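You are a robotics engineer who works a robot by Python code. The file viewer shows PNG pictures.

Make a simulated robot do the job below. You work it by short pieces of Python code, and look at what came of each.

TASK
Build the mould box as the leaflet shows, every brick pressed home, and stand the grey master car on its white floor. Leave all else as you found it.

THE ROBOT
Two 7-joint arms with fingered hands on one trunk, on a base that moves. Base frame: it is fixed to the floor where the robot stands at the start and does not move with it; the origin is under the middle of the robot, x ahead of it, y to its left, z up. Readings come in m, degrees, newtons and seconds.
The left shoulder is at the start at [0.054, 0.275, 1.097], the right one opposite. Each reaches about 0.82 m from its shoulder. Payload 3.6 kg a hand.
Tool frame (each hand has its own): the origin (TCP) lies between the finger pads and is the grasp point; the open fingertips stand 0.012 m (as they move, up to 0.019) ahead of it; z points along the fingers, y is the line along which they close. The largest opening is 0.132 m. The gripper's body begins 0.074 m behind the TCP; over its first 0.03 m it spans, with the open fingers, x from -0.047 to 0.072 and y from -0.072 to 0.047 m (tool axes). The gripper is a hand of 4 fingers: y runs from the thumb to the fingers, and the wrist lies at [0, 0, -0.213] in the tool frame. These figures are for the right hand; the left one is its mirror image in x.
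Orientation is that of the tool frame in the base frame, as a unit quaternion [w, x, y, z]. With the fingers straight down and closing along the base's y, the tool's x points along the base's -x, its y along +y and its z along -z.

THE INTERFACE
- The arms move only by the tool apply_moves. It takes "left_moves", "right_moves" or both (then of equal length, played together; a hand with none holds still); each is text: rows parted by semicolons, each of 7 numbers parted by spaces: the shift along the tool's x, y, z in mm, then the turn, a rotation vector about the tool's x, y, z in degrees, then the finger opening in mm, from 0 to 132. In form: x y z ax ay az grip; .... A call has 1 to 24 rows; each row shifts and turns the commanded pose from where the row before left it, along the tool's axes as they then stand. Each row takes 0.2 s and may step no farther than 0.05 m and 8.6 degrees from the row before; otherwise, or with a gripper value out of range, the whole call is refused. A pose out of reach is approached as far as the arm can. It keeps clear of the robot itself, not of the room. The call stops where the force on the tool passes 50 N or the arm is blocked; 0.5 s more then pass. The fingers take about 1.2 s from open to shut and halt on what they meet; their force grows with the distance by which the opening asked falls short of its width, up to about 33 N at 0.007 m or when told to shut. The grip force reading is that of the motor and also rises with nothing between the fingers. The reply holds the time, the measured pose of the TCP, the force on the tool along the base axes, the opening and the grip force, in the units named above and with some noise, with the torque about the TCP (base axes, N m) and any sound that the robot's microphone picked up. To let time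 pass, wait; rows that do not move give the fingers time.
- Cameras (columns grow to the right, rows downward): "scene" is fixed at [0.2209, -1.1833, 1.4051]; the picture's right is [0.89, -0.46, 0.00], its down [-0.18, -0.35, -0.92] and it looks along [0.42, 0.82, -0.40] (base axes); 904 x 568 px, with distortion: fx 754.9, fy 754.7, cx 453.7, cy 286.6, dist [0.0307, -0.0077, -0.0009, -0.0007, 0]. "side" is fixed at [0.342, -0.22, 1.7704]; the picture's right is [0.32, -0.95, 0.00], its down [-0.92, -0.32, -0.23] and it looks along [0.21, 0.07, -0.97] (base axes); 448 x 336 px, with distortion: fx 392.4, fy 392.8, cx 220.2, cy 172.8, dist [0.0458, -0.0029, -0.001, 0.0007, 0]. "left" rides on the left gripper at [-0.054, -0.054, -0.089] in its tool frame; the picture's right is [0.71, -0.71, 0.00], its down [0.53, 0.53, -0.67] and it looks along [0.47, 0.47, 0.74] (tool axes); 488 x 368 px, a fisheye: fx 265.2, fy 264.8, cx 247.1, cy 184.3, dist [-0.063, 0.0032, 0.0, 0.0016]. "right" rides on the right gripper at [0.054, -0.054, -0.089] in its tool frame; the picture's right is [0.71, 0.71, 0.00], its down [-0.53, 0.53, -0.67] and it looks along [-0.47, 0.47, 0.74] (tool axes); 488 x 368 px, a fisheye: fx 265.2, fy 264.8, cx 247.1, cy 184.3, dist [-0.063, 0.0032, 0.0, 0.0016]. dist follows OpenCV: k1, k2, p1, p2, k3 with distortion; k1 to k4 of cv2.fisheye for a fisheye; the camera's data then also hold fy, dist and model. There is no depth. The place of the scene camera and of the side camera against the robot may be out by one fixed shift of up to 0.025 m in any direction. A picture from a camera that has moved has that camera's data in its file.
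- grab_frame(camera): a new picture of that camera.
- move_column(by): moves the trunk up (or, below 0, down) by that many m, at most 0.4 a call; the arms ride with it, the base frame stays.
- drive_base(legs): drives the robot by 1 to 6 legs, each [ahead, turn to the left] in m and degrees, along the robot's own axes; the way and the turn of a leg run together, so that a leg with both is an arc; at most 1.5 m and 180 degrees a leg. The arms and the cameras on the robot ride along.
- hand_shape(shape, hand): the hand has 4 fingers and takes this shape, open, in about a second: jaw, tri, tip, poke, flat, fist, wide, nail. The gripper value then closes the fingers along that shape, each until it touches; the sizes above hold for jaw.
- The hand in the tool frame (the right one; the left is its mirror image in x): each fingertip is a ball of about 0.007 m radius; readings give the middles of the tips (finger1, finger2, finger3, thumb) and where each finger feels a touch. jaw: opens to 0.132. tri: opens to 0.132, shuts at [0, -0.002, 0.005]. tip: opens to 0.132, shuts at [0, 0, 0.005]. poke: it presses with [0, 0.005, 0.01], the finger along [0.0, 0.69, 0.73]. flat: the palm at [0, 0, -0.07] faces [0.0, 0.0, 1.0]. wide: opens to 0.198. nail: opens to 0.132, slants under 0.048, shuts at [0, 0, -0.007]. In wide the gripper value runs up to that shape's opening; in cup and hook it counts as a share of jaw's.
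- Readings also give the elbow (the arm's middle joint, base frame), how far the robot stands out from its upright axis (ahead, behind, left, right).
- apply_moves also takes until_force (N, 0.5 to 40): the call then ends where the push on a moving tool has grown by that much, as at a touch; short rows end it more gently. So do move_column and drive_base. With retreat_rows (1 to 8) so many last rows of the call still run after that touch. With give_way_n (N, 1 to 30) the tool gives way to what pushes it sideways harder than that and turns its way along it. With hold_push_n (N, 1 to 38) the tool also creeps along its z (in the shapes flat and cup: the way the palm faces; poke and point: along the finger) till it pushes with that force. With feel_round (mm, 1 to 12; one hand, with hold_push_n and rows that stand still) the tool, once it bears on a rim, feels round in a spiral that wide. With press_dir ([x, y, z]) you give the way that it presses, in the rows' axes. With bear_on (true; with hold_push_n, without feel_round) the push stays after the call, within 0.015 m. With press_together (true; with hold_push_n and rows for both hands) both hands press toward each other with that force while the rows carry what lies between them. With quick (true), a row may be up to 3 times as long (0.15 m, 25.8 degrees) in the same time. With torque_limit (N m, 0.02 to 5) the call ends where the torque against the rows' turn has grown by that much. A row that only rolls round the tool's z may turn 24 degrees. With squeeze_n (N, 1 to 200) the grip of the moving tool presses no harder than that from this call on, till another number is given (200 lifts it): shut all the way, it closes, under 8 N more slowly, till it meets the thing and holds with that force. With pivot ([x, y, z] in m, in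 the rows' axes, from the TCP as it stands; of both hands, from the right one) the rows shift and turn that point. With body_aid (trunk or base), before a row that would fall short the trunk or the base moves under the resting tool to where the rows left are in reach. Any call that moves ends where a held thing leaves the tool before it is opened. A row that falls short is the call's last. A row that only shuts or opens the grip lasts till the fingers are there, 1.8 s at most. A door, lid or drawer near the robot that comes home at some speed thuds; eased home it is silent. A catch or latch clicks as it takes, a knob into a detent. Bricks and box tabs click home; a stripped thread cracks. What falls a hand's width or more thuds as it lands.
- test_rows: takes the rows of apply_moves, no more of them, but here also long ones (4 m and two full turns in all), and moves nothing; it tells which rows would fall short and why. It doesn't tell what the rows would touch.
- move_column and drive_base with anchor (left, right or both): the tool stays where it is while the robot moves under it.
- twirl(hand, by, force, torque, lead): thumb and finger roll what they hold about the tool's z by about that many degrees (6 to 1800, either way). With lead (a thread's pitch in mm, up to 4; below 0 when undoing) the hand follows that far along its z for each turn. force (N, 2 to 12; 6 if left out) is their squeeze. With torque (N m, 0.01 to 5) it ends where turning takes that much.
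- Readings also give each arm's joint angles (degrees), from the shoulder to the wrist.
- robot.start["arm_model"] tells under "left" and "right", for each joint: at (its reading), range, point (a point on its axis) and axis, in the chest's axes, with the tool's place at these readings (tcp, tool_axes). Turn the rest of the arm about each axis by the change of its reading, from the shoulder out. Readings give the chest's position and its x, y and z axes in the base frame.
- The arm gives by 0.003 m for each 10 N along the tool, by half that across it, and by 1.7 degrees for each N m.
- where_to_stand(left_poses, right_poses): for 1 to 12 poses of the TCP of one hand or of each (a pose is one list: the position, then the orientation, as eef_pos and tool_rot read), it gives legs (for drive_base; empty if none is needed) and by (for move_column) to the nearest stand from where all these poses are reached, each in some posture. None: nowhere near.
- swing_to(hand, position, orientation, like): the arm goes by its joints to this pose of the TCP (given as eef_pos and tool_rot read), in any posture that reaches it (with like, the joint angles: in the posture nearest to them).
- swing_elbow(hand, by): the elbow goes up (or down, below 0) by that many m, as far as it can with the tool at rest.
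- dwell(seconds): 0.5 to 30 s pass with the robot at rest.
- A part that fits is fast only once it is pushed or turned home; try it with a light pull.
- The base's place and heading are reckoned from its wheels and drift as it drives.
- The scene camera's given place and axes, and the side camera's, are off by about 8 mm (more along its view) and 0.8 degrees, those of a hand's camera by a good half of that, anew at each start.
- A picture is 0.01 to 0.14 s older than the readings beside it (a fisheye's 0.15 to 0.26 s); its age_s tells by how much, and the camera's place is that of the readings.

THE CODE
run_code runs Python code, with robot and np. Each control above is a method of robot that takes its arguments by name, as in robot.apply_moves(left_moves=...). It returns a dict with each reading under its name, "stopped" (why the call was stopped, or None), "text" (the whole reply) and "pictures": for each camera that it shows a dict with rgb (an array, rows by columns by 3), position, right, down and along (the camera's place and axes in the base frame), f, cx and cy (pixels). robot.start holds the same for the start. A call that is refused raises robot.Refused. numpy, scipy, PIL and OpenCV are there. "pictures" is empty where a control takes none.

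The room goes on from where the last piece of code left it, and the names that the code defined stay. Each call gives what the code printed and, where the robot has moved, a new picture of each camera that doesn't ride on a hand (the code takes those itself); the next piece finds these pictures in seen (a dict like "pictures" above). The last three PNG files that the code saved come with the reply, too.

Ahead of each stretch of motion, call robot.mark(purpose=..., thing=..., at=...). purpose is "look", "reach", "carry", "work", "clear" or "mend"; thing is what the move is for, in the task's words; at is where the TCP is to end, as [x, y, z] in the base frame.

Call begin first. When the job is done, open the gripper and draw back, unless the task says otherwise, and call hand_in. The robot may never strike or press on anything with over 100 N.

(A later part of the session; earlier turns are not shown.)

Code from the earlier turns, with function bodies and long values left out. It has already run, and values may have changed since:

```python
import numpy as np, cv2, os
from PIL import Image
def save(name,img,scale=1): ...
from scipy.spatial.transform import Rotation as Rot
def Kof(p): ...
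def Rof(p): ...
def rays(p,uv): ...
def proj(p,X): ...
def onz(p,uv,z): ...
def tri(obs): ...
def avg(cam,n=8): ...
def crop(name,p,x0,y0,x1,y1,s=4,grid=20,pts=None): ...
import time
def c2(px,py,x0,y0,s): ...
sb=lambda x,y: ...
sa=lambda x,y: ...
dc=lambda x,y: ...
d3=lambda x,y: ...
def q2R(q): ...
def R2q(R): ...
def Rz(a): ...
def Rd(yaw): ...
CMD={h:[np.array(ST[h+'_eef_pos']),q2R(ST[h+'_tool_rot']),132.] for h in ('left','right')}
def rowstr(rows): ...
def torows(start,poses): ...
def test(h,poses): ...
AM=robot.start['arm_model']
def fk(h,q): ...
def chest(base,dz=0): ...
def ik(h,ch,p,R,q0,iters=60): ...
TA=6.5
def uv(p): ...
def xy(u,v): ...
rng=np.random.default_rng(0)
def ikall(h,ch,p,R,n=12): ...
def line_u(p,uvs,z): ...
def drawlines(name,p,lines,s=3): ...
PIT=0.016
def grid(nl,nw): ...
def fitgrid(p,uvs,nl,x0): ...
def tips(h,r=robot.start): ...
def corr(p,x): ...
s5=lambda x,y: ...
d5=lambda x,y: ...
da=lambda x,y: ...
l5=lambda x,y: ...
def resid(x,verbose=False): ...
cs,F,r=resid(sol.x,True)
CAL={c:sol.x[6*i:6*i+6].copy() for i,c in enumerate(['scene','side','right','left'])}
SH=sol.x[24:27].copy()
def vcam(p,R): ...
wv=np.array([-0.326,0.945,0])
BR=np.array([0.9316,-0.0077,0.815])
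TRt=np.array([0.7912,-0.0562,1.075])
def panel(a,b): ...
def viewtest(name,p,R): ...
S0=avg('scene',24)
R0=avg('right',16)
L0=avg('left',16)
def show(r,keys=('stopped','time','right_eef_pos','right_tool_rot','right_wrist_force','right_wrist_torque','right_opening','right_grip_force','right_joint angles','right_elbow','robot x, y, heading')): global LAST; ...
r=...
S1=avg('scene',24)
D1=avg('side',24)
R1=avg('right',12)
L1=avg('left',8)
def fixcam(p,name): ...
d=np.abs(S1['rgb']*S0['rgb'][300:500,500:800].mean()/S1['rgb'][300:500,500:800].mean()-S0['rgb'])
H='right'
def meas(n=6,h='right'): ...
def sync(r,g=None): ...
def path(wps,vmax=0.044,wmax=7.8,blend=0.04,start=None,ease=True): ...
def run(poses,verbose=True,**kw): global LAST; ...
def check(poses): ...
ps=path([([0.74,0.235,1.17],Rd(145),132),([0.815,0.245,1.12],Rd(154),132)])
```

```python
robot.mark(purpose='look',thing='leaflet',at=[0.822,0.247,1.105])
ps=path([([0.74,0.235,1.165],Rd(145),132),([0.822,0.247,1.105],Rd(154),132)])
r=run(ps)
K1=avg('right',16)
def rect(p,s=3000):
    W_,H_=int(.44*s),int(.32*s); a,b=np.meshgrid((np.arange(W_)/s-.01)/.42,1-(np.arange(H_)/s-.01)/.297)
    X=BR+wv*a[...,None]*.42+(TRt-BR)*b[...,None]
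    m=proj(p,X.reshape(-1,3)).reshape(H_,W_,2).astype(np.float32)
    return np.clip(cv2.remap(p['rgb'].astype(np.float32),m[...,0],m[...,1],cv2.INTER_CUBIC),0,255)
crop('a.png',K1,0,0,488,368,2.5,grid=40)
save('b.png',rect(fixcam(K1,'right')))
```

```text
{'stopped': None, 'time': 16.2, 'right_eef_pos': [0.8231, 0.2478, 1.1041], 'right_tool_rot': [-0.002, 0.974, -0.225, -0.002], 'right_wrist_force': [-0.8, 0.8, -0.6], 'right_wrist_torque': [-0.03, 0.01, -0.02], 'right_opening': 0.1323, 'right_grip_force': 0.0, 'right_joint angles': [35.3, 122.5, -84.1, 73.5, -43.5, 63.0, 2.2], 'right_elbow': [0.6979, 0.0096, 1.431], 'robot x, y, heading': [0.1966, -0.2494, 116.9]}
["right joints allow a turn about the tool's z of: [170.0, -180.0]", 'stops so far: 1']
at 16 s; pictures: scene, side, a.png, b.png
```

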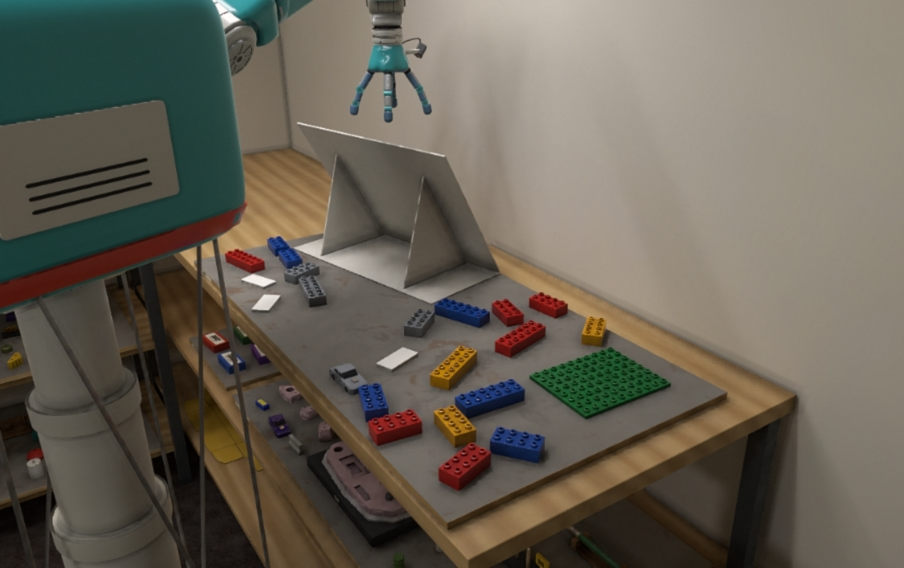

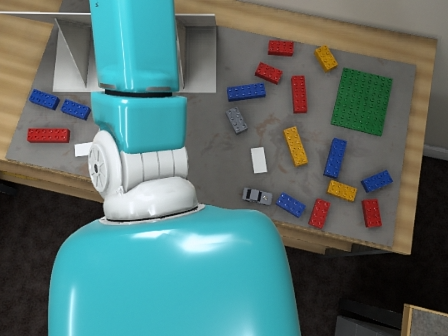

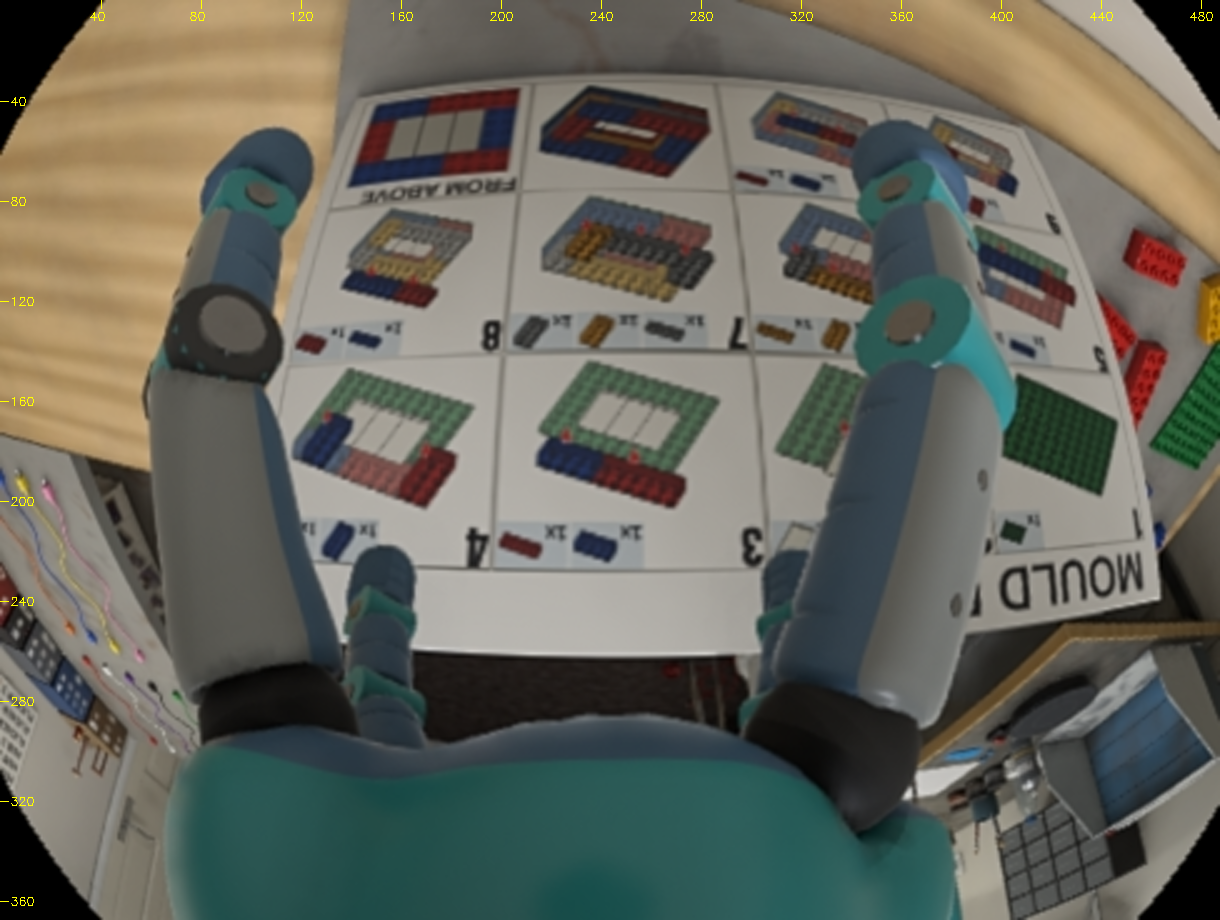

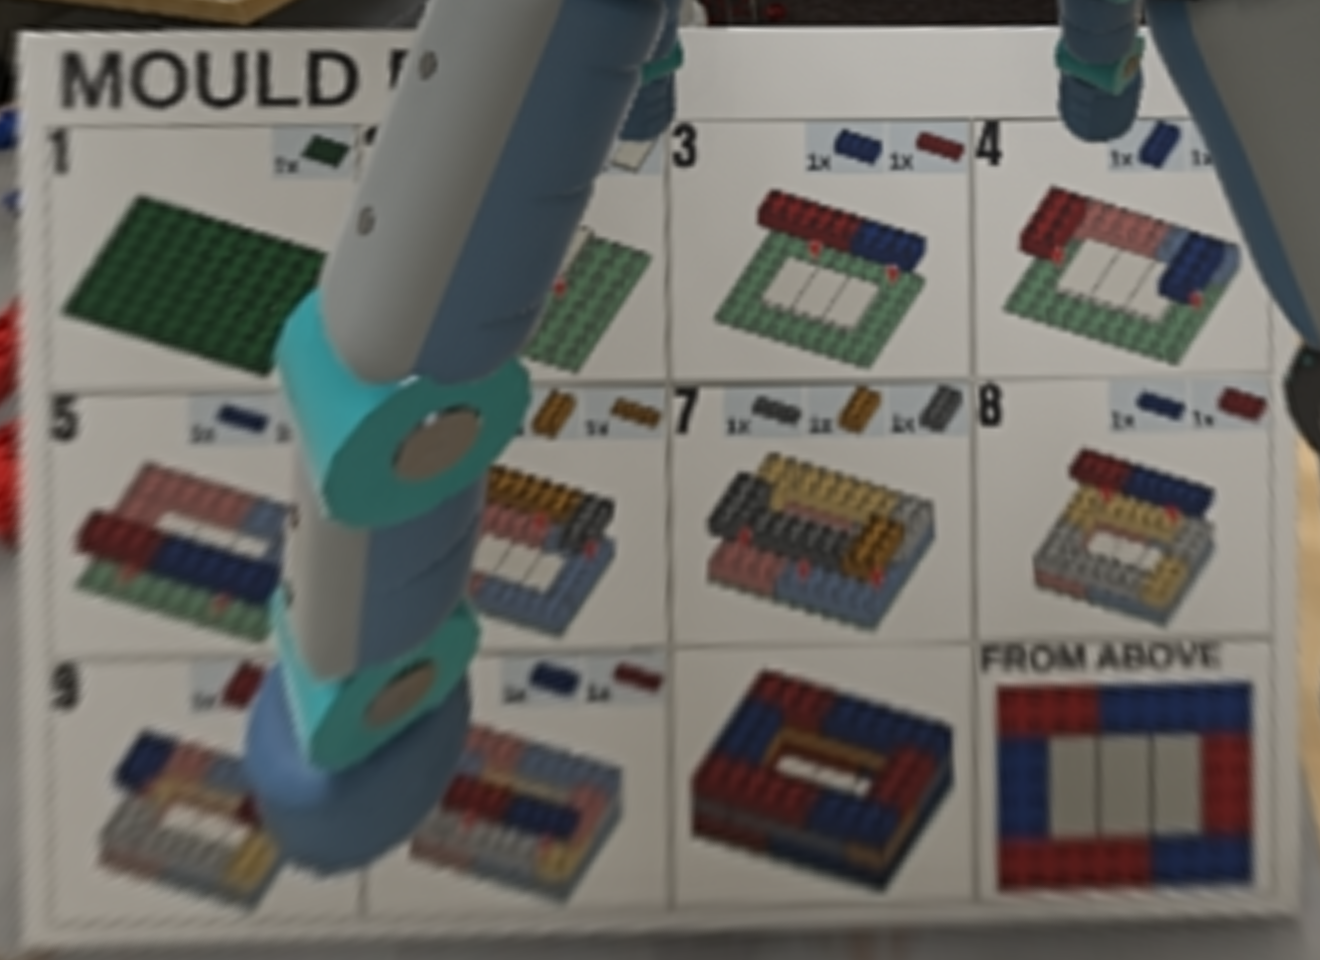

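```python
robot.mark(purpose='look',thing='leaflet',at=[0.885,0.09,1.08])
ps=path([([0.885,0.09,1.08],Rd(154),132)])
print(check(ps))
r=run(ps)
K2=avg('right',24)
crop('a.png',K2,0,0,488,368,2.5,grid=40)
im=rect(fixcam(K2,'right')); save('b.png',np.clip(im*1.4,0,255))
```

```text
every row is in reach
{'stopped': None, 'time': 17.9, 'right_eef_pos': [0.8862, 0.0889, 1.0788], 'right_tool_rot': [-0.002, 0.974, -0.225, -0.002], 'right_wrist_force': [0.9, 0.2, 0.3], 'right_wrist_torque': [0.05, -0.02, 0.01], 'right_opening': 0.1323, 'right_grip_force': 0.0, 'right_joint angles': [41.2, 134.5, -114.7, 83.5, -27.7, 49.4, -23.8], 'right_elbow': [0.6944, -0.0543, 1.4609], 'robot x, y, heading': [0.1966, -0.2494, 116.9]}
["right joints allow a turn about the tool's z of: [230.0, -160.0]", 'stops so far: 1']
at 18 s; pictures: scene, side, a.png, b.png
```

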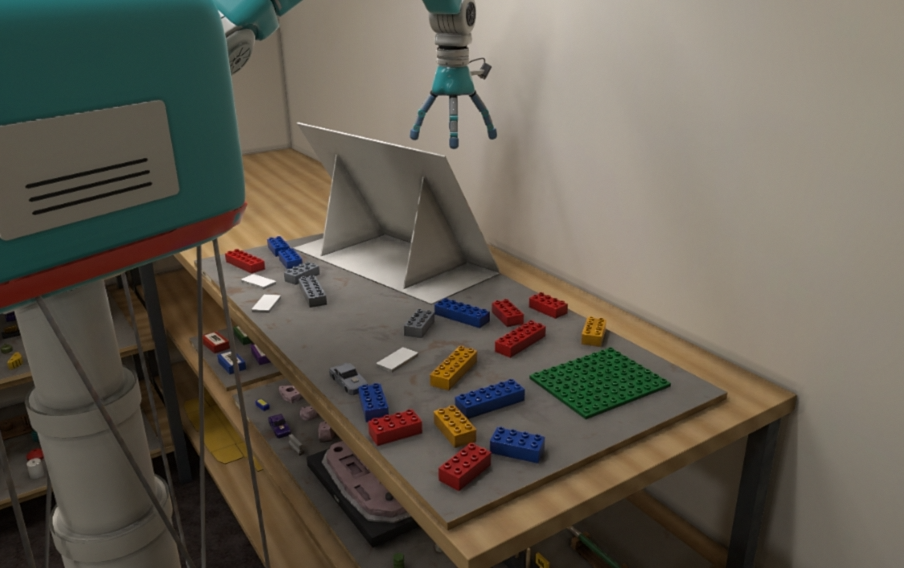

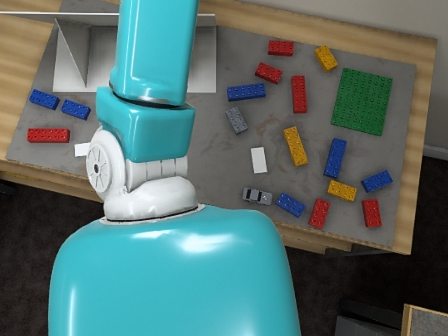

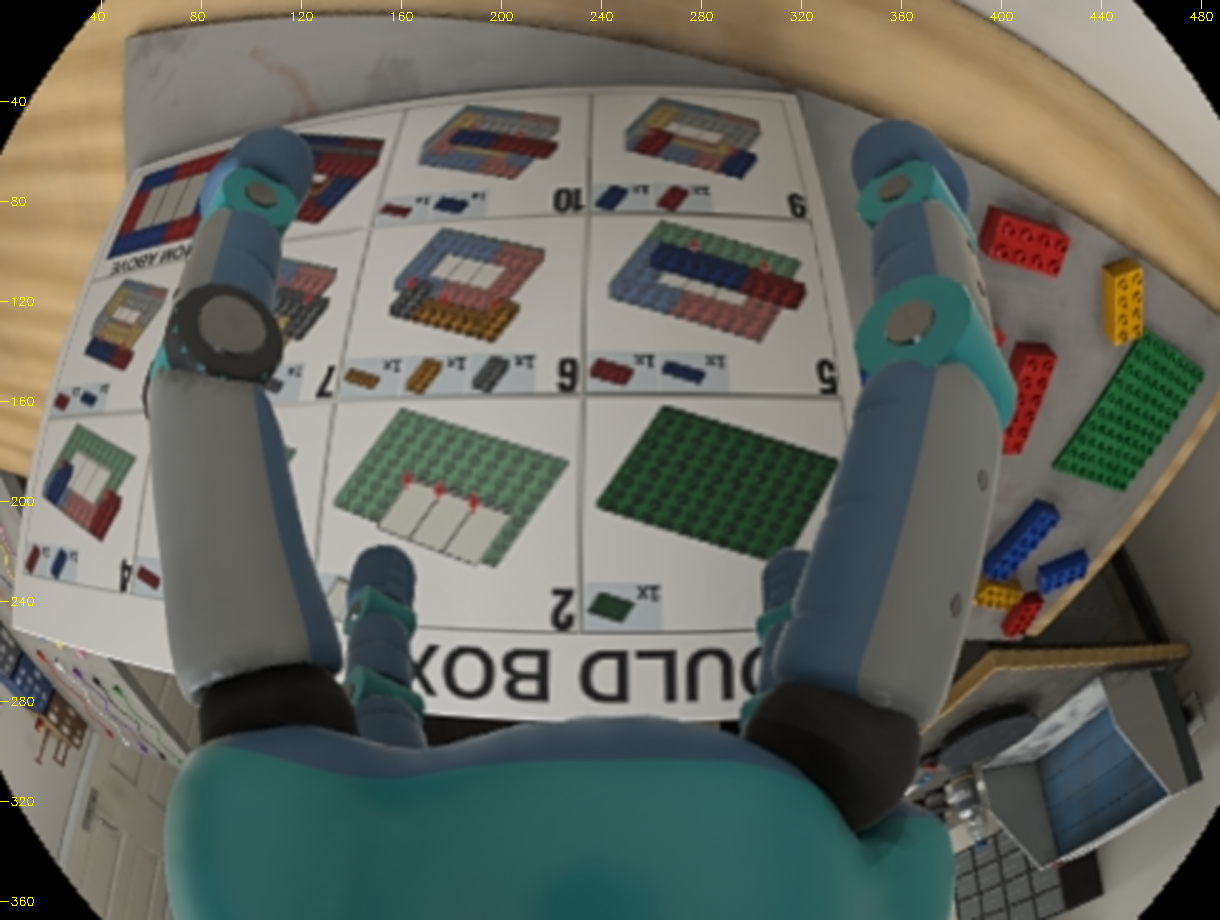

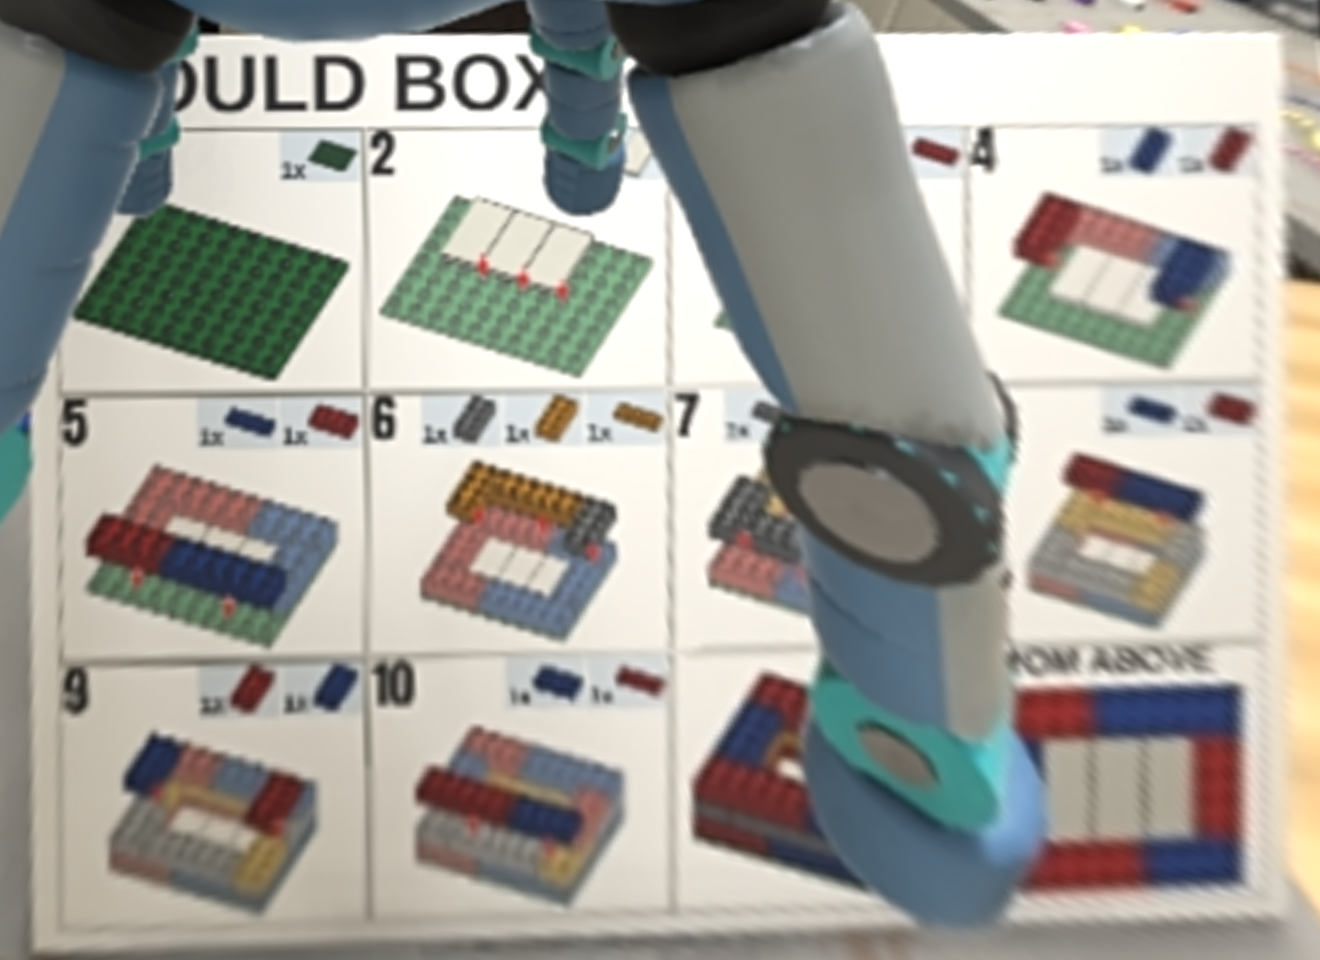

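```python
i1=rect(fixcam(K1,'right'),6000); i2=rect(fixcam(K2,'right'),6000)
def sharp(im): 
    im=im.astype(np.float32); return np.clip((im+1.0*(im-cv2.GaussianBlur(im,(0,0),8)))*1.35,0,255)
save('a.png',sharp(np.vstack([np.hstack([i1[240:780,1320:2560]]),np.hstack([i2[780:1320,110:1350]])])))
save('b.png',sharp(i1[760:1840,1320:2560]))
save('c.png',sharp(np.vstack([i2[240:780,110:1350],i2[1310:1850,110:1350]])))
```

```text
at 18 s; pictures: a.png, b.png, c.png
```

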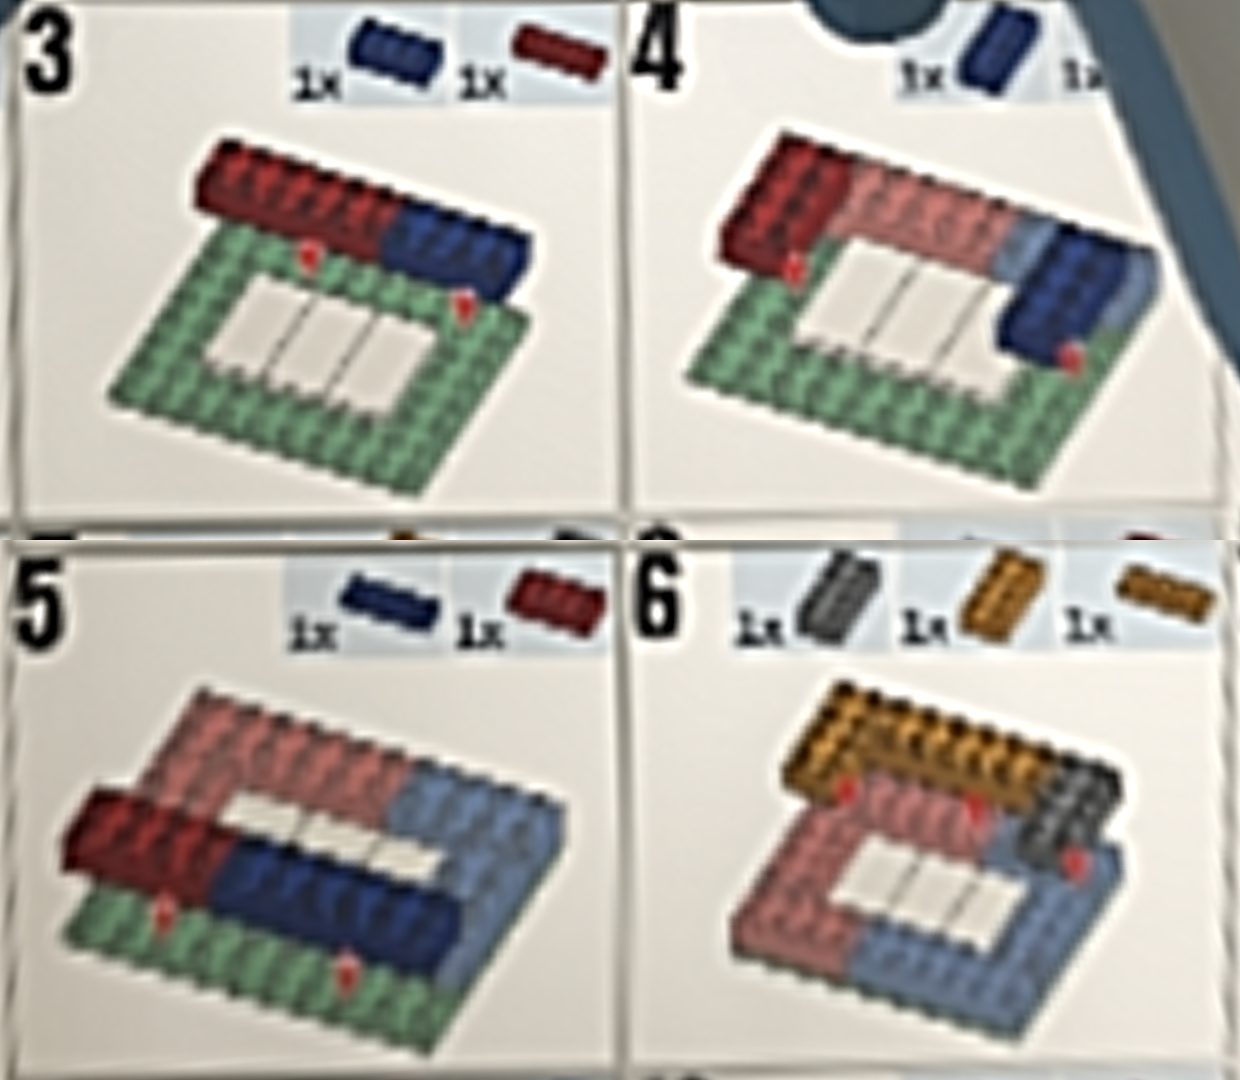

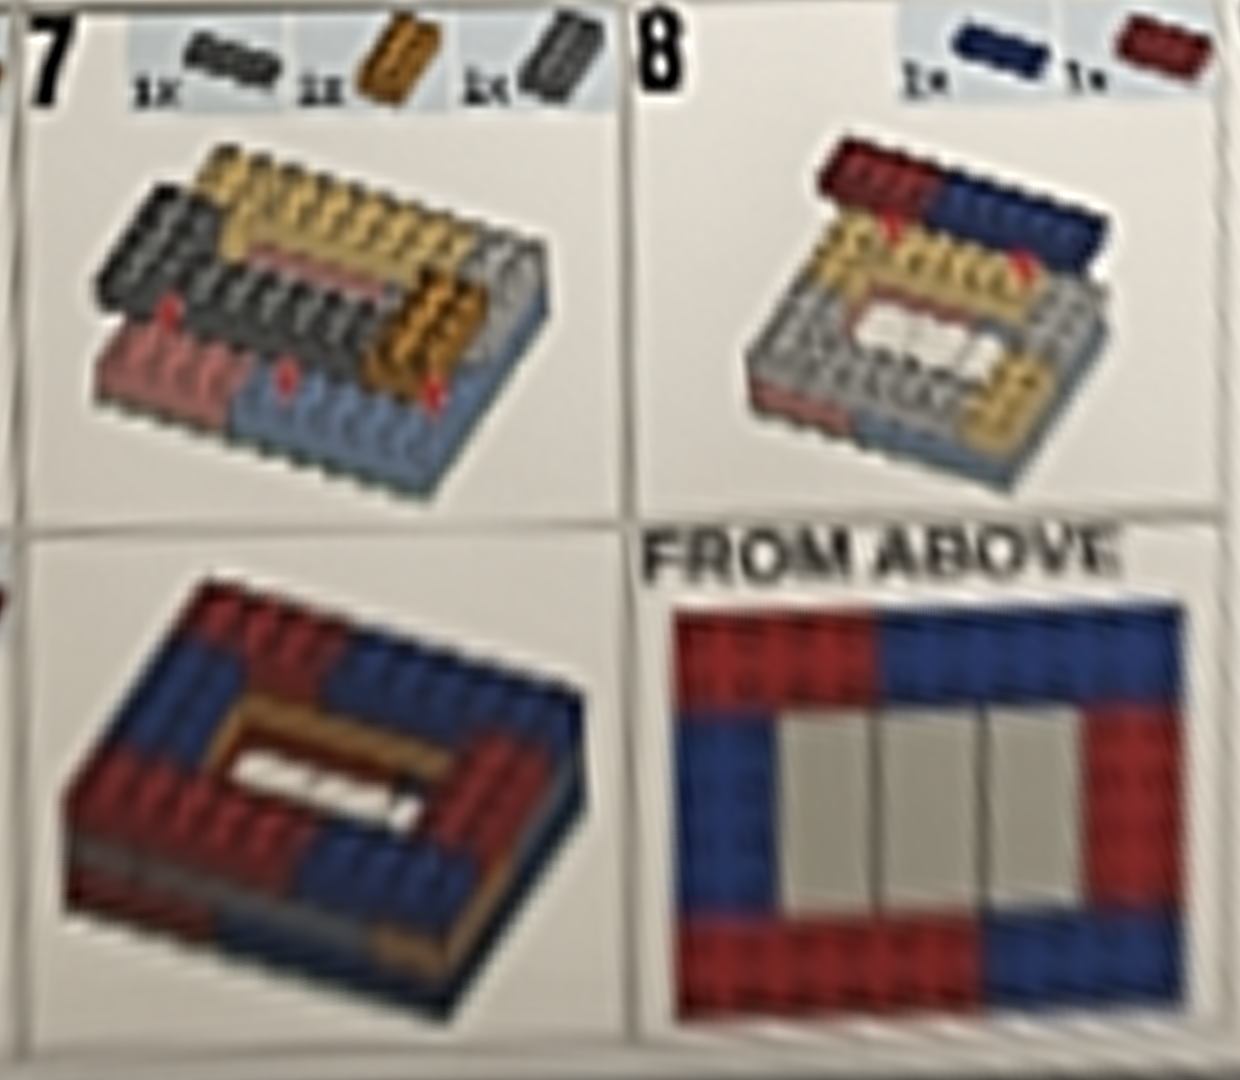

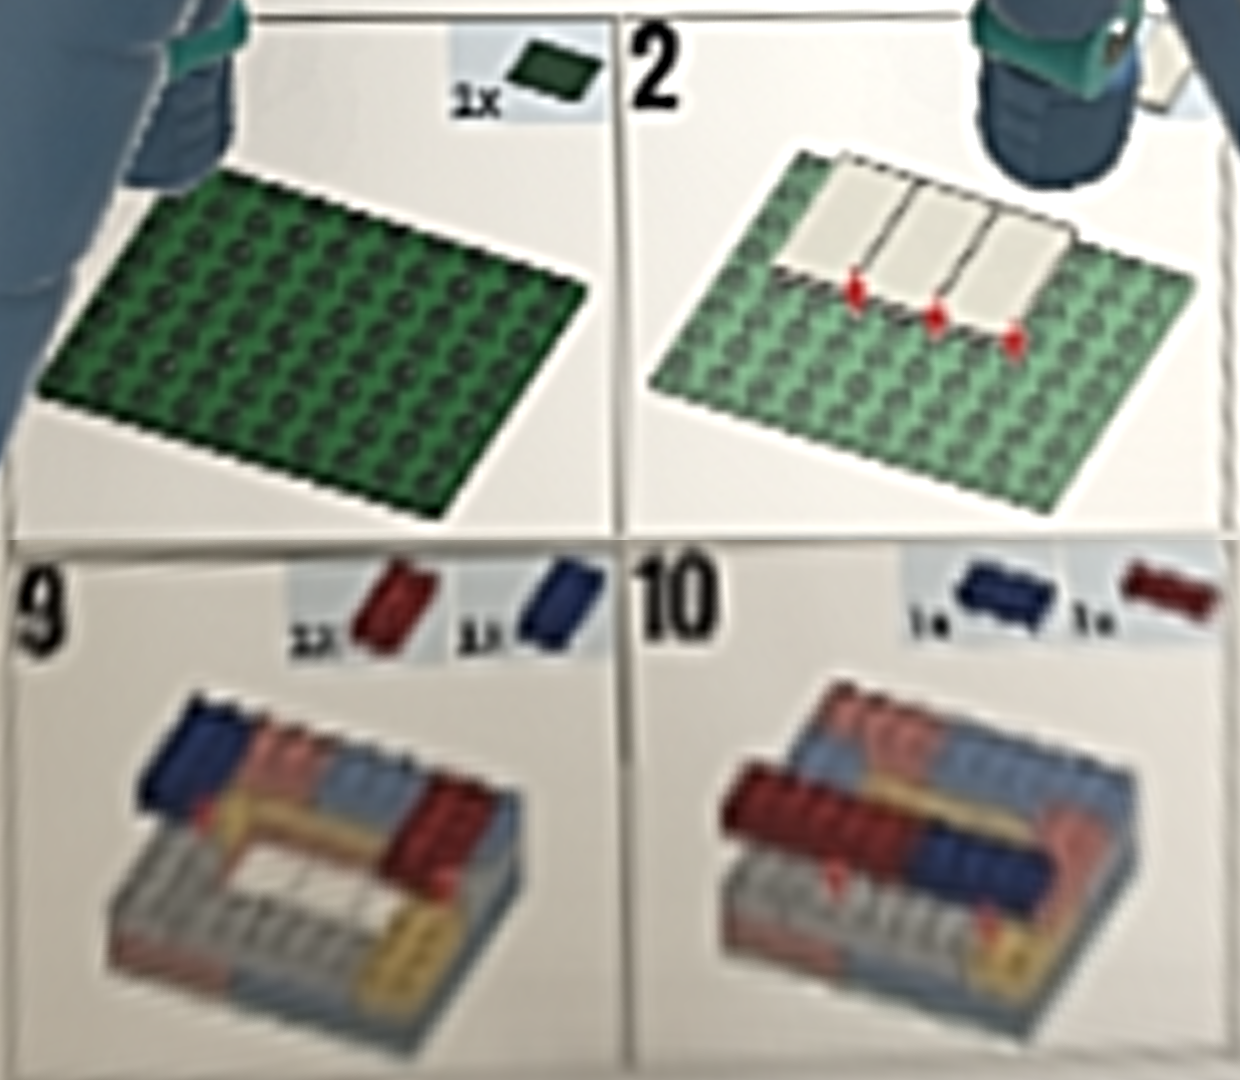

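```python
Dc=fixcam(D1,'side'); Sc=fixcam(S1,'scene')
px={'r4a':(280,46.5),'r4b':(268,71.5),'r6a':(299,92.5),'r4c':(319,212),'r4d':(372,213),'r6b':(47,134),'b6a':(246,90),'b6b':(335,157),'b4a':(291,204),'b4b':(377,180),'b4c':(42,97),'b4d':(73,107),'y4a':(326,57),'y4b':(342,190),'y6':(295,145),'g4a':(235.5,119.5),'g4b':(105,118.5),'g6':(139.5,135),'car':(257,196)}
POS={k:onz(Dc,[a],0.83)[0] for k,a in px.items()}
POS['t1']=onz(Dc,[(258,159.5)],0.815)[0]; POS['t2']=onz(Sc,[(265.5,302)],0.815)[0]; POS['t3']=onz(Sc,[(258,281)],0.815)[0]
for k,(u_,v_) in {'P_fr':(0.86,-0.558),'P_fl':(0.86,-0.494),'P_nr':(0.735,-0.555),'P_nl':(0.735,-0.49),'P_r':(0.81,-0.573)}.items(): POS[k]=np.r_[xy(u_,v_),0.84]
for k,p in POS.items(): print(k,p,uv(p))
def chest(base,dz=0):
    tilt=0.0635*max(0,1-dz/0.235)
    Rb=Rz(base[2]).as_matrix()
    return np.array([base[0],base[1],0])+Rb@np.array([0.0017+0.203*tilt,0.0008,1.0722+dz]), Rb@Rot.from_euler('y',tilt).as_matrix()
# sample table of arm postures with the tool straight down
rg=np.array(AM['right']['range'])
def fkb(Q):
    m=AM['right']; n=len(Q); R=np.tile(np.eye(3),(n,1,1)); t=np.zeros((n,3)); pts=[];axs=[]
    for i in range(Q.shape[1]+1):
        a=np.array(m['axis'][i]); a=a/np.linalg.norm(a); p=np.array(m['point'][i])
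        pts.append(R@p+t); axs.append(R@a)
        if i==Q.shape[1]: break
        Ri=Rot.from_rotvec(a[None]*np.radians(Q[:,i]-m['at'][i])[:,None]).as_matrix()
        t=np.einsum('nij,nj->ni',R,p-Ri@p)+t; R=R@Ri
    return np.stack(pts,1),np.stack(axs,1)
Q=rng.uniform(rg[:4,0]+4,rg[:4,1]-4,(3000000,4)); Q=np.c_[Q,np.zeros(len(Q))]
pts,axs=fkb(Q); Wp=pts[:,5]; El=pts[:,3]; fa=axs[:,4]
j6=np.degrees(np.arccos(np.clip(-fa[:,2],-1,1)))
ok=(j6<108)&(j6>15)&(Wp[:,2]<0.12)&(Wp[:,2]>-0.35)
Q,Wp,El,j6=Q[ok],Wp[ok],El[ok],j6[ok]; print(len(Q))
from scipy.spatial import cKDTree
KD=cKDTree(Wp)
def feas(base,dz,p,ztcp):
    cp,cR=chest(base,dz); w=cR.T@(np.r_[p[:2],ztcp+0.213]-cp)
    i=np.array(KD.query_ball_point(w,0.016),int)
    if len(i)==0: return '--'
    A=i[Q[i,2]<10]; B=i[Q[i,2]>=10]
    f=lambda I:'' if len(I)==0 else '%d'%np.max(np.min(np.minimum(Q[I,:4]-rg[:4,0],rg[:4,1]-Q[I,:4]),1))
    return f(A)+'/'+f(B)
def stand(C,th): 
    o=np.array(C)-0.073*np.array([np.cos(np.radians(th)),np.sin(np.radians(th))]); return [*xy(*o),th+TA]
names=list(POS)
print(' '*16+' '.join('%6s'%k for k in names))
for th in (35,45,55,65,75,90):
    for dz in (0.04,0.12,0.22):
        print('%4d %5.2f     '%(th,dz),' '.join('%6s'%feas(stand((0.14,-0.2016),th),dz,POS[k],0.83) for k in names))
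```

```text
r4a [ 0.9205 -0.1883  0.83  ] [ 0.8932 -0.2913]
r4b [ 0.8432 -0.1806  0.83  ] [ 0.8173 -0.2749]
r6a [ 0.8139 -0.2724  0.83  ] [ 0.7778 -0.3627]
r4c [ 0.5386 -0.4044  0.83  ] [ 0.4894 -0.4628]
r4d [ 0.5775 -0.5214  0.83  ] [ 0.5148 -0.5835]
r6b [0.502  0.2801 0.83  ] [0.5305 0.2215]
b6a [ 0.7763 -0.1436  0.83  ] [ 0.755  -0.2306]
b6b [ 0.6807 -0.4037  0.83  ] [ 0.6306 -0.4782]
b4a [ 0.5349 -0.3369  0.83  ] [ 0.4933 -0.3953]
b4b [ 0.6585 -0.513   0.83  ] [ 0.5962 -0.5843]
b4c [0.5866 0.3326 0.83  ] [0.6204 0.2641]
b4d [0.588  0.2496 0.83  ] [0.6125 0.1815]
y4a [ 0.9305 -0.3091  0.83  ] [ 0.8895 -0.4125]
y4b [ 0.6074 -0.4413  0.83  ] [ 0.5536 -0.5072]
y6 [ 0.6779 -0.3034  0.83  ] [ 0.6392 -0.3782]
g4a [ 0.6925 -0.1441  0.83  ] [ 0.6717 -0.2216]
g4b [0.5866 0.1631 0.83  ] [0.6013 0.0956]
g6 [0.5752 0.0665 0.83  ] [0.579  0.0009]
car [ 0.5264 -0.255   0.83  ] [ 0.4942 -0.3129]
t1 [ 0.6172 -0.2293  0.815 ] [ 0.5873 -0.2977]
t2 [0.4916 0.0738 0.815 ] [0.4968 0.0176]
t3 [0.5038 0.1756 0.815 ] [0.5205 0.1174]
P_fr [ 0.9176 -0.4571  0.84  ] [ 0.86  -0.558]
P_fl [ 0.9104 -0.3935  0.84  ] [ 0.86  -0.494]
P_nr [ 0.7931 -0.4682  0.84  ] [ 0.735 -0.555]
P_nl [ 0.7857 -0.4036  0.84  ] [ 0.735 -0.49 ]
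P_r [ 0.8697 -0.4776  0.84  ] [ 0.81  -0.573]
1107560
                   r4a    r4b    r6a    r4c    r4d    r6b    b6a    b6b    b4a    b4b    b4c    b4d    y4a    y4b     y6    g4a    g4b     g6    car     t1     t2     t3   P_fr   P_fl   P_nr   P_nl    P_r
  35  0.04          --  53/39  70/29     --  12/15     --  70/22  30/29     /6  27/30     --     --  21/18  15/17  32/15   54/8     --    50/     7/   26/5    48/   18/6  39/37  44/41  63/61  59/34  60/59
  35  0.12          --  44/40  66/35    9/8  21/20     --  63/34  37/33    10/  36/36     --     --     --  23/18  40/11  63/10     --   45/8    15/    35/    41/     --  17/16  29/30  69/69  66/61  51/52
  35  0.22          --     --  50/40  25/20  35/32     --  42/34  51/46  26/20  50/47     --     --     --  37/35  54/39  67/24     --  28/12   32/8  50/20    31/     --     --     --  66/61  66/58  27/24
  45  0.04       42/41  69/34  59/32     --   6/10     --  60/21  21/23     --  16/22     --     --  52/50    8/8  24/22   42/7  43/18    62/     --   18/9    57/   39/5  54/54  59/57  33/51  47/47  61/66
  45  0.12       23/23  64/58  67/65    4/6  15/15     --  70/23  30/28     4/  29/27     --     --  40/40  17/16  31/20  48/11  27/18   58/8     8/   25/7    51/  33/11  45/48  52/53  49/57  54/54  62/64
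  45  0.22          --  45/44  65/58  20/19  29/29     --  63/45  43/42  19/16  42/41     --     --     --  31/30  46/39  64/31     --  47/15   24/7  40/30    43/     --     --  24/25  64/60  69/60  48/47
  55  0.04       59/53  64/38  49/48     --   7/11     --  50/27  14/17     --  10/24     --     --  64/58     /6  15/15  31/18   61/8    51/     --  10/11    46/    54/  46/57  53/64  22/36  24/36  32/46
  55  0.12       52/52  70/69  55/53     /4  13/20     --  56/25  22/23     --  14/25     --     --  57/58  11/14  24/23  37/16  54/19    60/     --  15/11    54/  51/11  53/59  58/66  35/31  37/43  47/56
  55  0.22       24/24  64/61  68/60  15/14  27/24     --  70/47  36/35  15/14  15/34     --     --  36/37  25/23  37/37  52/44  29/19  59/14  17/13  31/29   54/5  37/16  39/40  48/47  54/49  54/47  57/58
  65  0.04       64/68  50/53  26/40     --   8/14  46/23  41/39   7/16     --  17/25     --  51/29  38/52     /7    8/9  24/23  67/10   40/5     --     --    34/    62/  33/38  31/40  19/32  17/29  27/31
  65  0.12       64/65  59/61  38/46     /4  15/22  28/19  46/42  15/18     --  25/30     --  36/31  53/64   9/14  17/15  30/26  70/16    47/     --   10/8    43/    62/  46/60  44/61  32/32  29/31  40/45
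  65  0.22       49/49  69/65  58/55  13/18  27/20     --  61/57  31/30  12/14  36/26     --     --  50/50  23/25  31/31  42/42  54/27  62/25  13/12  25/24  56/11  54/15  47/47  57/57  48/45  36/44  57/58
  75  0.04       33/45  25/44  15/30     --  13/20  65/13  25/30  12/18     --  22/29  31/32  69/20  29/35   5/11    5/9  13/16  51/10   28/6     --     --    23/   48/4  37/36  29/32  26/39  18/36  32/35
  75  0.12       47/56  37/49  30/37     /6  20/25  58/28  37/36  19/26     --  27/33     --  60/36  42/63  11/19  13/16  22/22  60/11    36/     --    4/7    32/   54/4  44/50  40/52  37/35  31/28  41/33
  75  0.22       59/57  58/54  50/41  15/16  33/13  33/25  50/48  31/24  10/14  38/23     --  41/30  55/57  23/21  27/25  36/33  69/33  51/31   9/10  20/19  46/16  66/14  47/49  55/54  49/39  42/37  50/51
  90  0.04       27/35  17/32  20/37     /8  22/13  59/17  13/27  18/26     --  21/19  69/32  56/24  34/38  13/21   7/13    6/9  34/19  16/17     --     --   9/10   31/9  31/21  34/31  31/29  33/39  30/23
  90  0.12       37/40  31/29  33/31   7/14   27/7  65/16  23/20  24/28     /6  28/14  58/53  64/22  37/38  19/18  13/20  13/15  41/14  22/13     --     /6    18/   40/5  33/33  36/34  34/19  37/28  33/33
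  90  0.22       55/54  18/41  48/35    21/   34/6  65/36  16/38  34/16   14/9  30/15  35/35  70/41  46/47   32/7  27/23  29/26  55/48  37/36    8/9  16/19  32/12  53/31  33/32  38/40  38/31  41/31  34/35
at 18 s; pictures: none, as the robot has not moved
```

```python
src=r'''
import numpy as np, cv2
from scipy.spatial.transform import Rotation as Rot
GEO=dict(pit=0.016,h=0.0192,hs=0.0036,rs=0.0048,rh=0.003,cl=0.0001,ht=0.0036,hp=0.0032,blur=0.8)
_DC={}
def camdirs(p,ss):
    key=(p['f'],p['cx'],p['rgb'].shape[:2],ss)
    if key not in _DC:
        Hh,Ww=p['rgb'].shape[:2]; u,v=np.meshgrid((np.arange(Ww*ss)+.5)/ss-.5,(np.arange(Hh*ss)+.5)/ss-.5)
        q=dict(p); q['right'],q['down'],q['along']=np.eye(3)
        _DC[key]=rays(q,np.c_[u.ravel(),v.ravel()]).reshape(Hh*ss,Ww*ss,3).astype(np.float32)
    return _DC[key]
def mk(kind,p,R,nl=4,nw=2):
    # origin: middle of the top face
    return dict(kind=kind,p=np.array(p,float),R=R,nl=nl,nw=nw)
def dims(o,G):
    h={'brick':G['h'],'tile':G['ht'],'plate':G['hp']}[o['kind']]
    return o['nl']*G['pit']/2-G['cl'],o['nw']*G['pit']/2-G['cl'],h
def corners(o,G=GEO,m=0.):
    a,b,h=dims(o,G); top=0 if (o['kind']=='tile' or m==0) else G['hs']
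    return o['R'].apply([[sx*(a+m),sy*(b+m),z] for z in (top,-h) for sx,sy in ((1,1),(-1,1),(-1,-1),(1,-1))])+o['p']
def cast(o,c,D,G):
    Rm=o['R'].as_matrix().astype(np.float32); e=(Rm.T@(c-o['p'])).astype(np.float32); d=D@Rm
    a,b,h=dims(o,G); d=np.where(np.abs(d)<1e-7,np.float32(1e-7),d); inv=1/d
    t1=(np.float32([-a,-b,-h])-e)*inv; t2=(np.float32([a,b,0])-e)*inv
    tn=np.minimum(t1,t2); tf=np.maximum(t1,t2).min(1); ax=tn.argmax(1); t=tn.max(1)
    t=np.where((t<tf)&(t>0),t,np.inf).astype(np.float32)
    lab=np.where(ax==2,0,1+ax).astype(np.int8); nx=np.zeros(len(d),np.float32); ny=nx.copy()
    if o['kind']!='tile':
        pit=G['pit']; ta=(G['hs']-e[2])*inv[:,2]; tb=(0-e[2])*inv[:,2]; dn=d[:,2]<0
        for tt in (tb,ta):
            cx=(np.clip(np.floor((e[0]+tt*d[:,0])/pit+o['nl']/2),0,o['nl']-1)-(o['nl']-1)/2)*pit
            cy=(np.clip(np.floor((e[1]+tt*d[:,1])/pit+o['nw']/2),0,o['nw']-1)-(o['nw']-1)/2)*pit
            ox=e[0]-cx; oy=e[1]-cy
            rx=ox+ta*d[:,0]; ry=oy+ta*d[:,1]; r2=rx*rx+ry*ry
            top=dn&(r2<G['rs']**2)&(ta<t)
            t[top]=ta[top]; lab[top]=np.where(r2[top]<G['rh']**2,5,4); nx[top]=rx[top]/G['rs']; ny[top]=ry[top]/G['rs']
            A=d[:,0]**2+d[:,1]**2+1e-12; tc=-(ox*d[:,0]+oy*d[:,1])/A
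            q=G['rs']**2-((ox+tc*d[:,0])**2+(oy+tc*d[:,1])**2)
            ts=tc-np.sqrt(np.maximum(q,0)/A)
            s=dn&(q>0)&(ts>ta)&(ts<tb)&(ts<t)
            t[s]=ts[s]; lab[s]=3; nx[s]=(ox+ts*d[:,0])[s]/G['rs']; ny[s]=(oy+ts*d[:,1])[s]/G['rs']
    tt=np.where(np.isfinite(t),t,0)
    return t,lab,nx,ny,(e[0]+tt*d[:,0])/a,(e[1]+tt*d[:,1])/b,(e[2]+tt*d[:,2])/h
def feats(p,objs,roi,ss,G,cache=None):
    x0,y0,x1,y1=roi; Dc=camdirs(p,ss)[y0*ss:y1*ss,x0*ss:x1*ss]; sh=Dc.shape[:2]
    D=Dc.reshape(-1,3)@Rof(p).T.astype(np.float32)
    cs=[cache[i] if (cache and i in cache) else cast(o,p['position'],D,G) for i,o in enumerate(objs)]
    Ts=np.stack([c[0] for c in cs]); w=Ts.argmin(0); hit=np.isfinite(Ts.min(0))
    out=[]
    def add(m,*fs):
        m=m.astype(np.float32)
        for f in (1,)+fs: out.append(cv2.resize((m*f).astype(np.float32).reshape(sh),(x1-x0,y1-y0),interpolation=cv2.INTER_AREA))
    own=[]
    for i,(o,(t,lab,nx,ny,lx,ly,lz)) in enumerate(zip(objs,cs)):
        m=hit&(w==i); own.append(cv2.resize(m.astype(np.float32).reshape(sh),(x1-x0,y1-y0),interpolation=cv2.INTER_AREA))
        add(m&(lab==0),lx,ly,lx*lx,lx*ly,ly*ly); add(m&(lab==1),ly,lz); add(m&(lab==2),lx,lz)
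        if o['kind']!='tile':
            add(m&(lab==3),nx,ny,nx*ny,nx*nx); add(m&(lab==4),nx,ny,lx,ly); add(m&(lab==5),nx,ny,nx*nx+ny*ny)
    u,v=np.meshgrid(np.linspace(-1,1,sh[1],dtype=np.float32),np.linspace(-1,1,sh[0],dtype=np.float32)); u=u.ravel();v=v.ravel()
    add(~hit,u,v,u*u,u*v,v*v,u*u*u,v*v*v,u*u*v,u*v*v)
    Fm=np.stack([cv2.GaussianBlur(f,(0,0),G['blur']) for f in out],-1)
    return Fm,own,cs
def roiof(p,o,m=8):
    c=corners(o,m=1e-6); c=np.vstack([c,(c+np.roll(c,1,0))/2]); q=proj(p,c); Hh,Ww=p['rgb'].shape[:2]
    return (int(max(q[:,0].min()-m,0)),int(max(q[:,1].min()-m,0)),int(min(q[:,0].max()+m+1,Ww)),int(min(q[:,1].max()+m+1,Hh)))
def moved(o,x):
    q=dict(o); q['p']=o['p']+np.array(x[:3])*1e-3; q['R']=Rot.from_rotvec(x[3:6],degrees=True)*o['R']; return q
def normal_eq(p,objs,act,G,mask=None,ss=3,gkeys=(),extra=0.,band=4,dof=range(6),dbg=None):
    """normal equations for the pose (mm, deg, base axes) shared by the objects in act, about objs[act[0]]"""
    G=dict(G); G['blur']=np.hypot(G['blur'],extra)
    rs=np.array([roiof(p,objs[i],int(band+4+2*extra)) for i in act]); roi=(rs[:,0].min(),rs[:,1].min(),rs[:,2].max(),rs[:,3].max())
    x0,y0,x1,y1=roi; n=6+len(gkeys)
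    if x1-x0<8 or y1-y0<8: return np.zeros((n,n)),np.zeros(n),0
    I=p['rgb'][y0:y1,x0:x1].astype(np.float32)
    M=np.ones(I.shape[:2],np.float32) if mask is None else (~mask[y0:y1,x0:x1]).astype(np.float32)
    if extra>0: I=cv2.GaussianBlur(I,(0,0),extra); M=(cv2.GaussianBlur(M,(0,0),extra)>0.9).astype(np.float32)
    Fm,own,cs=feats(p,objs,roi,ss,G); cache={i:c for i,c in enumerate(cs) if i not in act}
    k=int(band+2*extra); use=(cv2.dilate((sum(own[i] for i in act)>0.3).astype(np.uint8),cv2.getStructuringElement(2,(2*k+1,2*k+1)))>0)&(M>0)
    if use.sum()<40: return np.zeros((n,n)),np.zeros(n),0
    A=Fm[use].astype(float); Y=I[use].astype(float); w=np.ones(len(A))
    for it in range(5):
        Aw=A*w[:,None]; C=np.linalg.solve(Aw.T@A+1e-2*np.eye(A.shape[1]),Aw.T@Y); r=Y-A@C; e=np.linalg.norm(r,axis=1)
        sc=max(3*np.median(e),10); w=1/(1+(e/sc)**2)
    dist=np.linalg.norm(objs[act[0]]['p']-p['position']); st=dist/p['f']*1000*0.5*(1+extra/2); J=[]
    a,b,_=dims(objs[act[0]],G); o0=objs[act[0]]['p']
    for j in range(n):
        if j<6 and j not in dof: J.append(np.zeros_like(Y)); continue
        pr=[]
        for sg in (1,-1):
            if j<6:
                h=st if j<3 else np.degrees(st*1e-3/(0.6*a)); x=np.zeros(6); x[j]=sg*h
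                os_=[rigid(o,x,o0) if i in act else o for i,o in enumerate(objs)]
                pr.append(feats(p,os_,roi,ss,G,cache)[0][use]@C)
            else:
                key=gkeys[j-6]; G2=dict(G); h=0.1 if key=='blur' else (st/4 if key=='pit' else st); G2[key]+=sg*h*(1 if key=='blur' else 1e-3)
                pr.append(feats(p,objs,roi,ss,G2)[0][use]@C)
        J.append((pr[0]-pr[1])/(2*h))
    J=np.stack(J,-1); Aw=A*w[:,None]; Pinv=np.linalg.solve(Aw.T@A+1e-2*np.eye(A.shape[1]),Aw.T)
    J=J-(A@(Pinv@J.reshape(len(A),-1))).reshape(J.shape)
    s2=np.sum(w*e**2)/np.sum(w)*12
    if dbg is not None:
        pred=I.copy()*0.3; pred[use]=A@C; dbg.append(np.hstack([I,pred]))
    return np.einsum('n,nci,ncj->ij',w,J,J)/s2,np.einsum('n,nci,nc->i',w,J,r)/s2,float(np.sqrt(np.mean(np.minimum(e,60)**2)))
def rigid(o,x,c):
    q=dict(o); R=Rot.from_rotvec(x[3:6],degrees=True); q['p']=c+R.apply(o['p']-c)+np.array(x[:3])*1e-3; q['R']=R*o['R']; return q
def fit(views,objs,act=(0,),dof=range(6),prior=None,sched=(2,1,0,0,0),gkeys=(),G=None,ss=3,dbg=None,band=4):
    G=dict(G or GEO); objs=list(objs); n=6+len(gkeys); idx=list(dof)+list(range(6,n)); tot=np.zeros(n)
    pr=np.r_[np.array(prior if prior is not None else [30,30,30,20,20,20],float),np.ones(len(gkeys))*2]**-2
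    for k,ex in enumerate(sched):
        Hs=np.zeros((n,n)); g=np.zeros(n); es=[]
        for p,mask in views:
            a,b,e=normal_eq(p,objs,act,G,mask,2 if ex>=1 else ss,gkeys,ex,band,dof,dbg if k==len(sched)-1 else None); Hs+=a; g+=b; es.append(round(e,1))
        Hd=Hs.copy(); Hs=Hs+np.diag(pr); g=g-pr*tot; x=np.zeros(n); x[idx]=np.linalg.solve(Hs[np.ix_(idx,idx)],g[idx]); x*=1.15; tot+=x
        c=objs[act[0]]['p']; objs=[rigid(o,x,c) if i in act else o for i,o in enumerate(objs)]
        for j,key in enumerate(gkeys): G[key]+=x[6+j]*(1 if key=='blur' else 1e-3)
    sd=np.zeros(n); sd[idx]=np.sqrt(np.diag(np.linalg.inv(Hs[np.ix_(idx,idx)])))
    return objs,dict(G=G,sd=sd,last=x,tot=tot,err=es,H=Hd)
def eul(R): return R.as_euler('xyz',degrees=True)
def wire(im,p,o,x0,y0,s,col=(0,255,255),studs=True):
    c=corners(o); f=lambda X:np.round(((proj(p,X)-[x0,y0]+.5)*s-.5)*16).astype(np.int32)
    for i,j in [(0,1),(1,2),(2,3),(3,0),(4,5),(5,6),(6,7),(7,4),(0,4),(1,5),(2,6),(3,7)]:
        for q in f(np.linspace(c[i],c[j],max(3,int(np.linalg.norm(c[i]-c[j])/0.002)))): cv2.circle(im,tuple(int(a) for a in q),12,col,-1,cv2.LINE_AA,4)
    if studs and o['kind']!='tile':
        a=np.linspace(0,2*np.pi,10,endpoint=False); ring=np.c_[np.cos(a)*GEO['rs'],np.sin(a)*GEO['rs'],a*0+GEO['hs']]
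        for g in grid(o['nl'],o['nw'])*GEO['pit']/PIT:
            for q in f(o['R'].apply(ring+g)+o['p']): cv2.circle(im,tuple(int(a) for a in q),10,col,-1,cv2.LINE_AA,4)
def overlay(name,p,objs,roi=None,s=3,gain=1.2,mask=None,studs=True):
    x0,y0,x1,y1=roi or (0,0,p['rgb'].shape[1],p['rgb'].shape[0]); I=p['rgb']*gain
    if mask is not None: I=np.where(mask[...,None],I*0.5,I)
    im=cv2.resize(np.clip(I,0,255).astype(np.uint8)[y0:y1,x0:x1],None,fx=s,fy=s,interpolation=cv2.INTER_CUBIC)
    for o in objs: wire(im,p,o,x0,y0,s,o.get('col',(0,255,255)),studs)
    if name: Image.fromarray(im).save(name)
    return im
'''
exec(src)
t=time.time(); Rc=fixcam(R0,'right'); Lc=fixcam(L0,'left'); dbg=[]
o=mk('brick',[0.5382,-0.4043,0.829],Rz(-1.3))
os_,inf=fit([(Rc,None)],[o],dbg=dbg); os_,inf=fit([(Rc,None)],os_,sched=(0,)*5,gkeys=('h','hs','rs','rh','cl','blur'),dbg=dbg); print(os_[0]['p'],eul(os_[0]['R']),inf['G'],inf['sd'],inf['err'],time.time()-t)
o=mk('brick',[0.5866,0.1631,0.829],Rz(22))
os2,inf=fit([(Lc,None)],[o],dbg=dbg,sched=(3,2,1,0,0)); os2,inf=fit([(Lc,None)],os2,sched=(0,)*5,gkeys=('h','hs','rs','rh','cl','blur'),dbg=dbg); print(os2[0]['p'],eul(os2[0]['R']),inf['G'],inf['sd'],inf['err'])
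save('a.png',np.clip(dbg[1]*1.3,0,255),8); save('b.png',np.clip(dbg[3],0,255),10)
ps=np.array([robot.grab_frame(camera='right')['pictures']['right']['position'] for _ in range(20)]); print(ps.std(0),ps.mean(0))
```

```text
[ 0.5414 -0.4028  0.8256] [-0.3177 -0.6731 -1.9199] {'pit': 0.016, 'h': np.float64(0.01931798343948253), 'hs': np.float64(0.0032961207433080566), 'rs': np.float64(0.004473388296592461), 'rh': np.float64(0.003948611907727148), 'cl': np.float64(0.00041233827753489155), 'ht': 0.0036, 'hp': 0.0032, 'blur': np.float64(0.9417421508029917)} [0.3087 0.1353 0.4102 0.4461 0.2486 0.199  0.4911 0.2733 0.1895 0.4    0.1137 0.0672] [9.9] 12.072803497314453
[0.585  0.162  0.8302] [ 0.1289  0.1343 26.6688] {'pit': 0.016, 'h': np.float64(0.019557675383335187), 'hs': np.float64(0.0034076935602279316), 'rs': np.float64(0.004675806925273513), 'rh': np.float64(0.0031621635573590282), 'cl': np.float64(0.00036996086849354825), 'ht': 0.0036, 'hp': 0.0032, 'blur': np.float64(0.40000110735709327)} [0.1144 0.2185 0.2377 0.3275 0.2856 0.2238 0.2771 0.2013 0.1312 0.1941 0.1116 0.0518] [17.9]
[0. 0. 0.] [0.9556 0.1129 1.1671]
at 18 s; pictures: a.png, b.png
```

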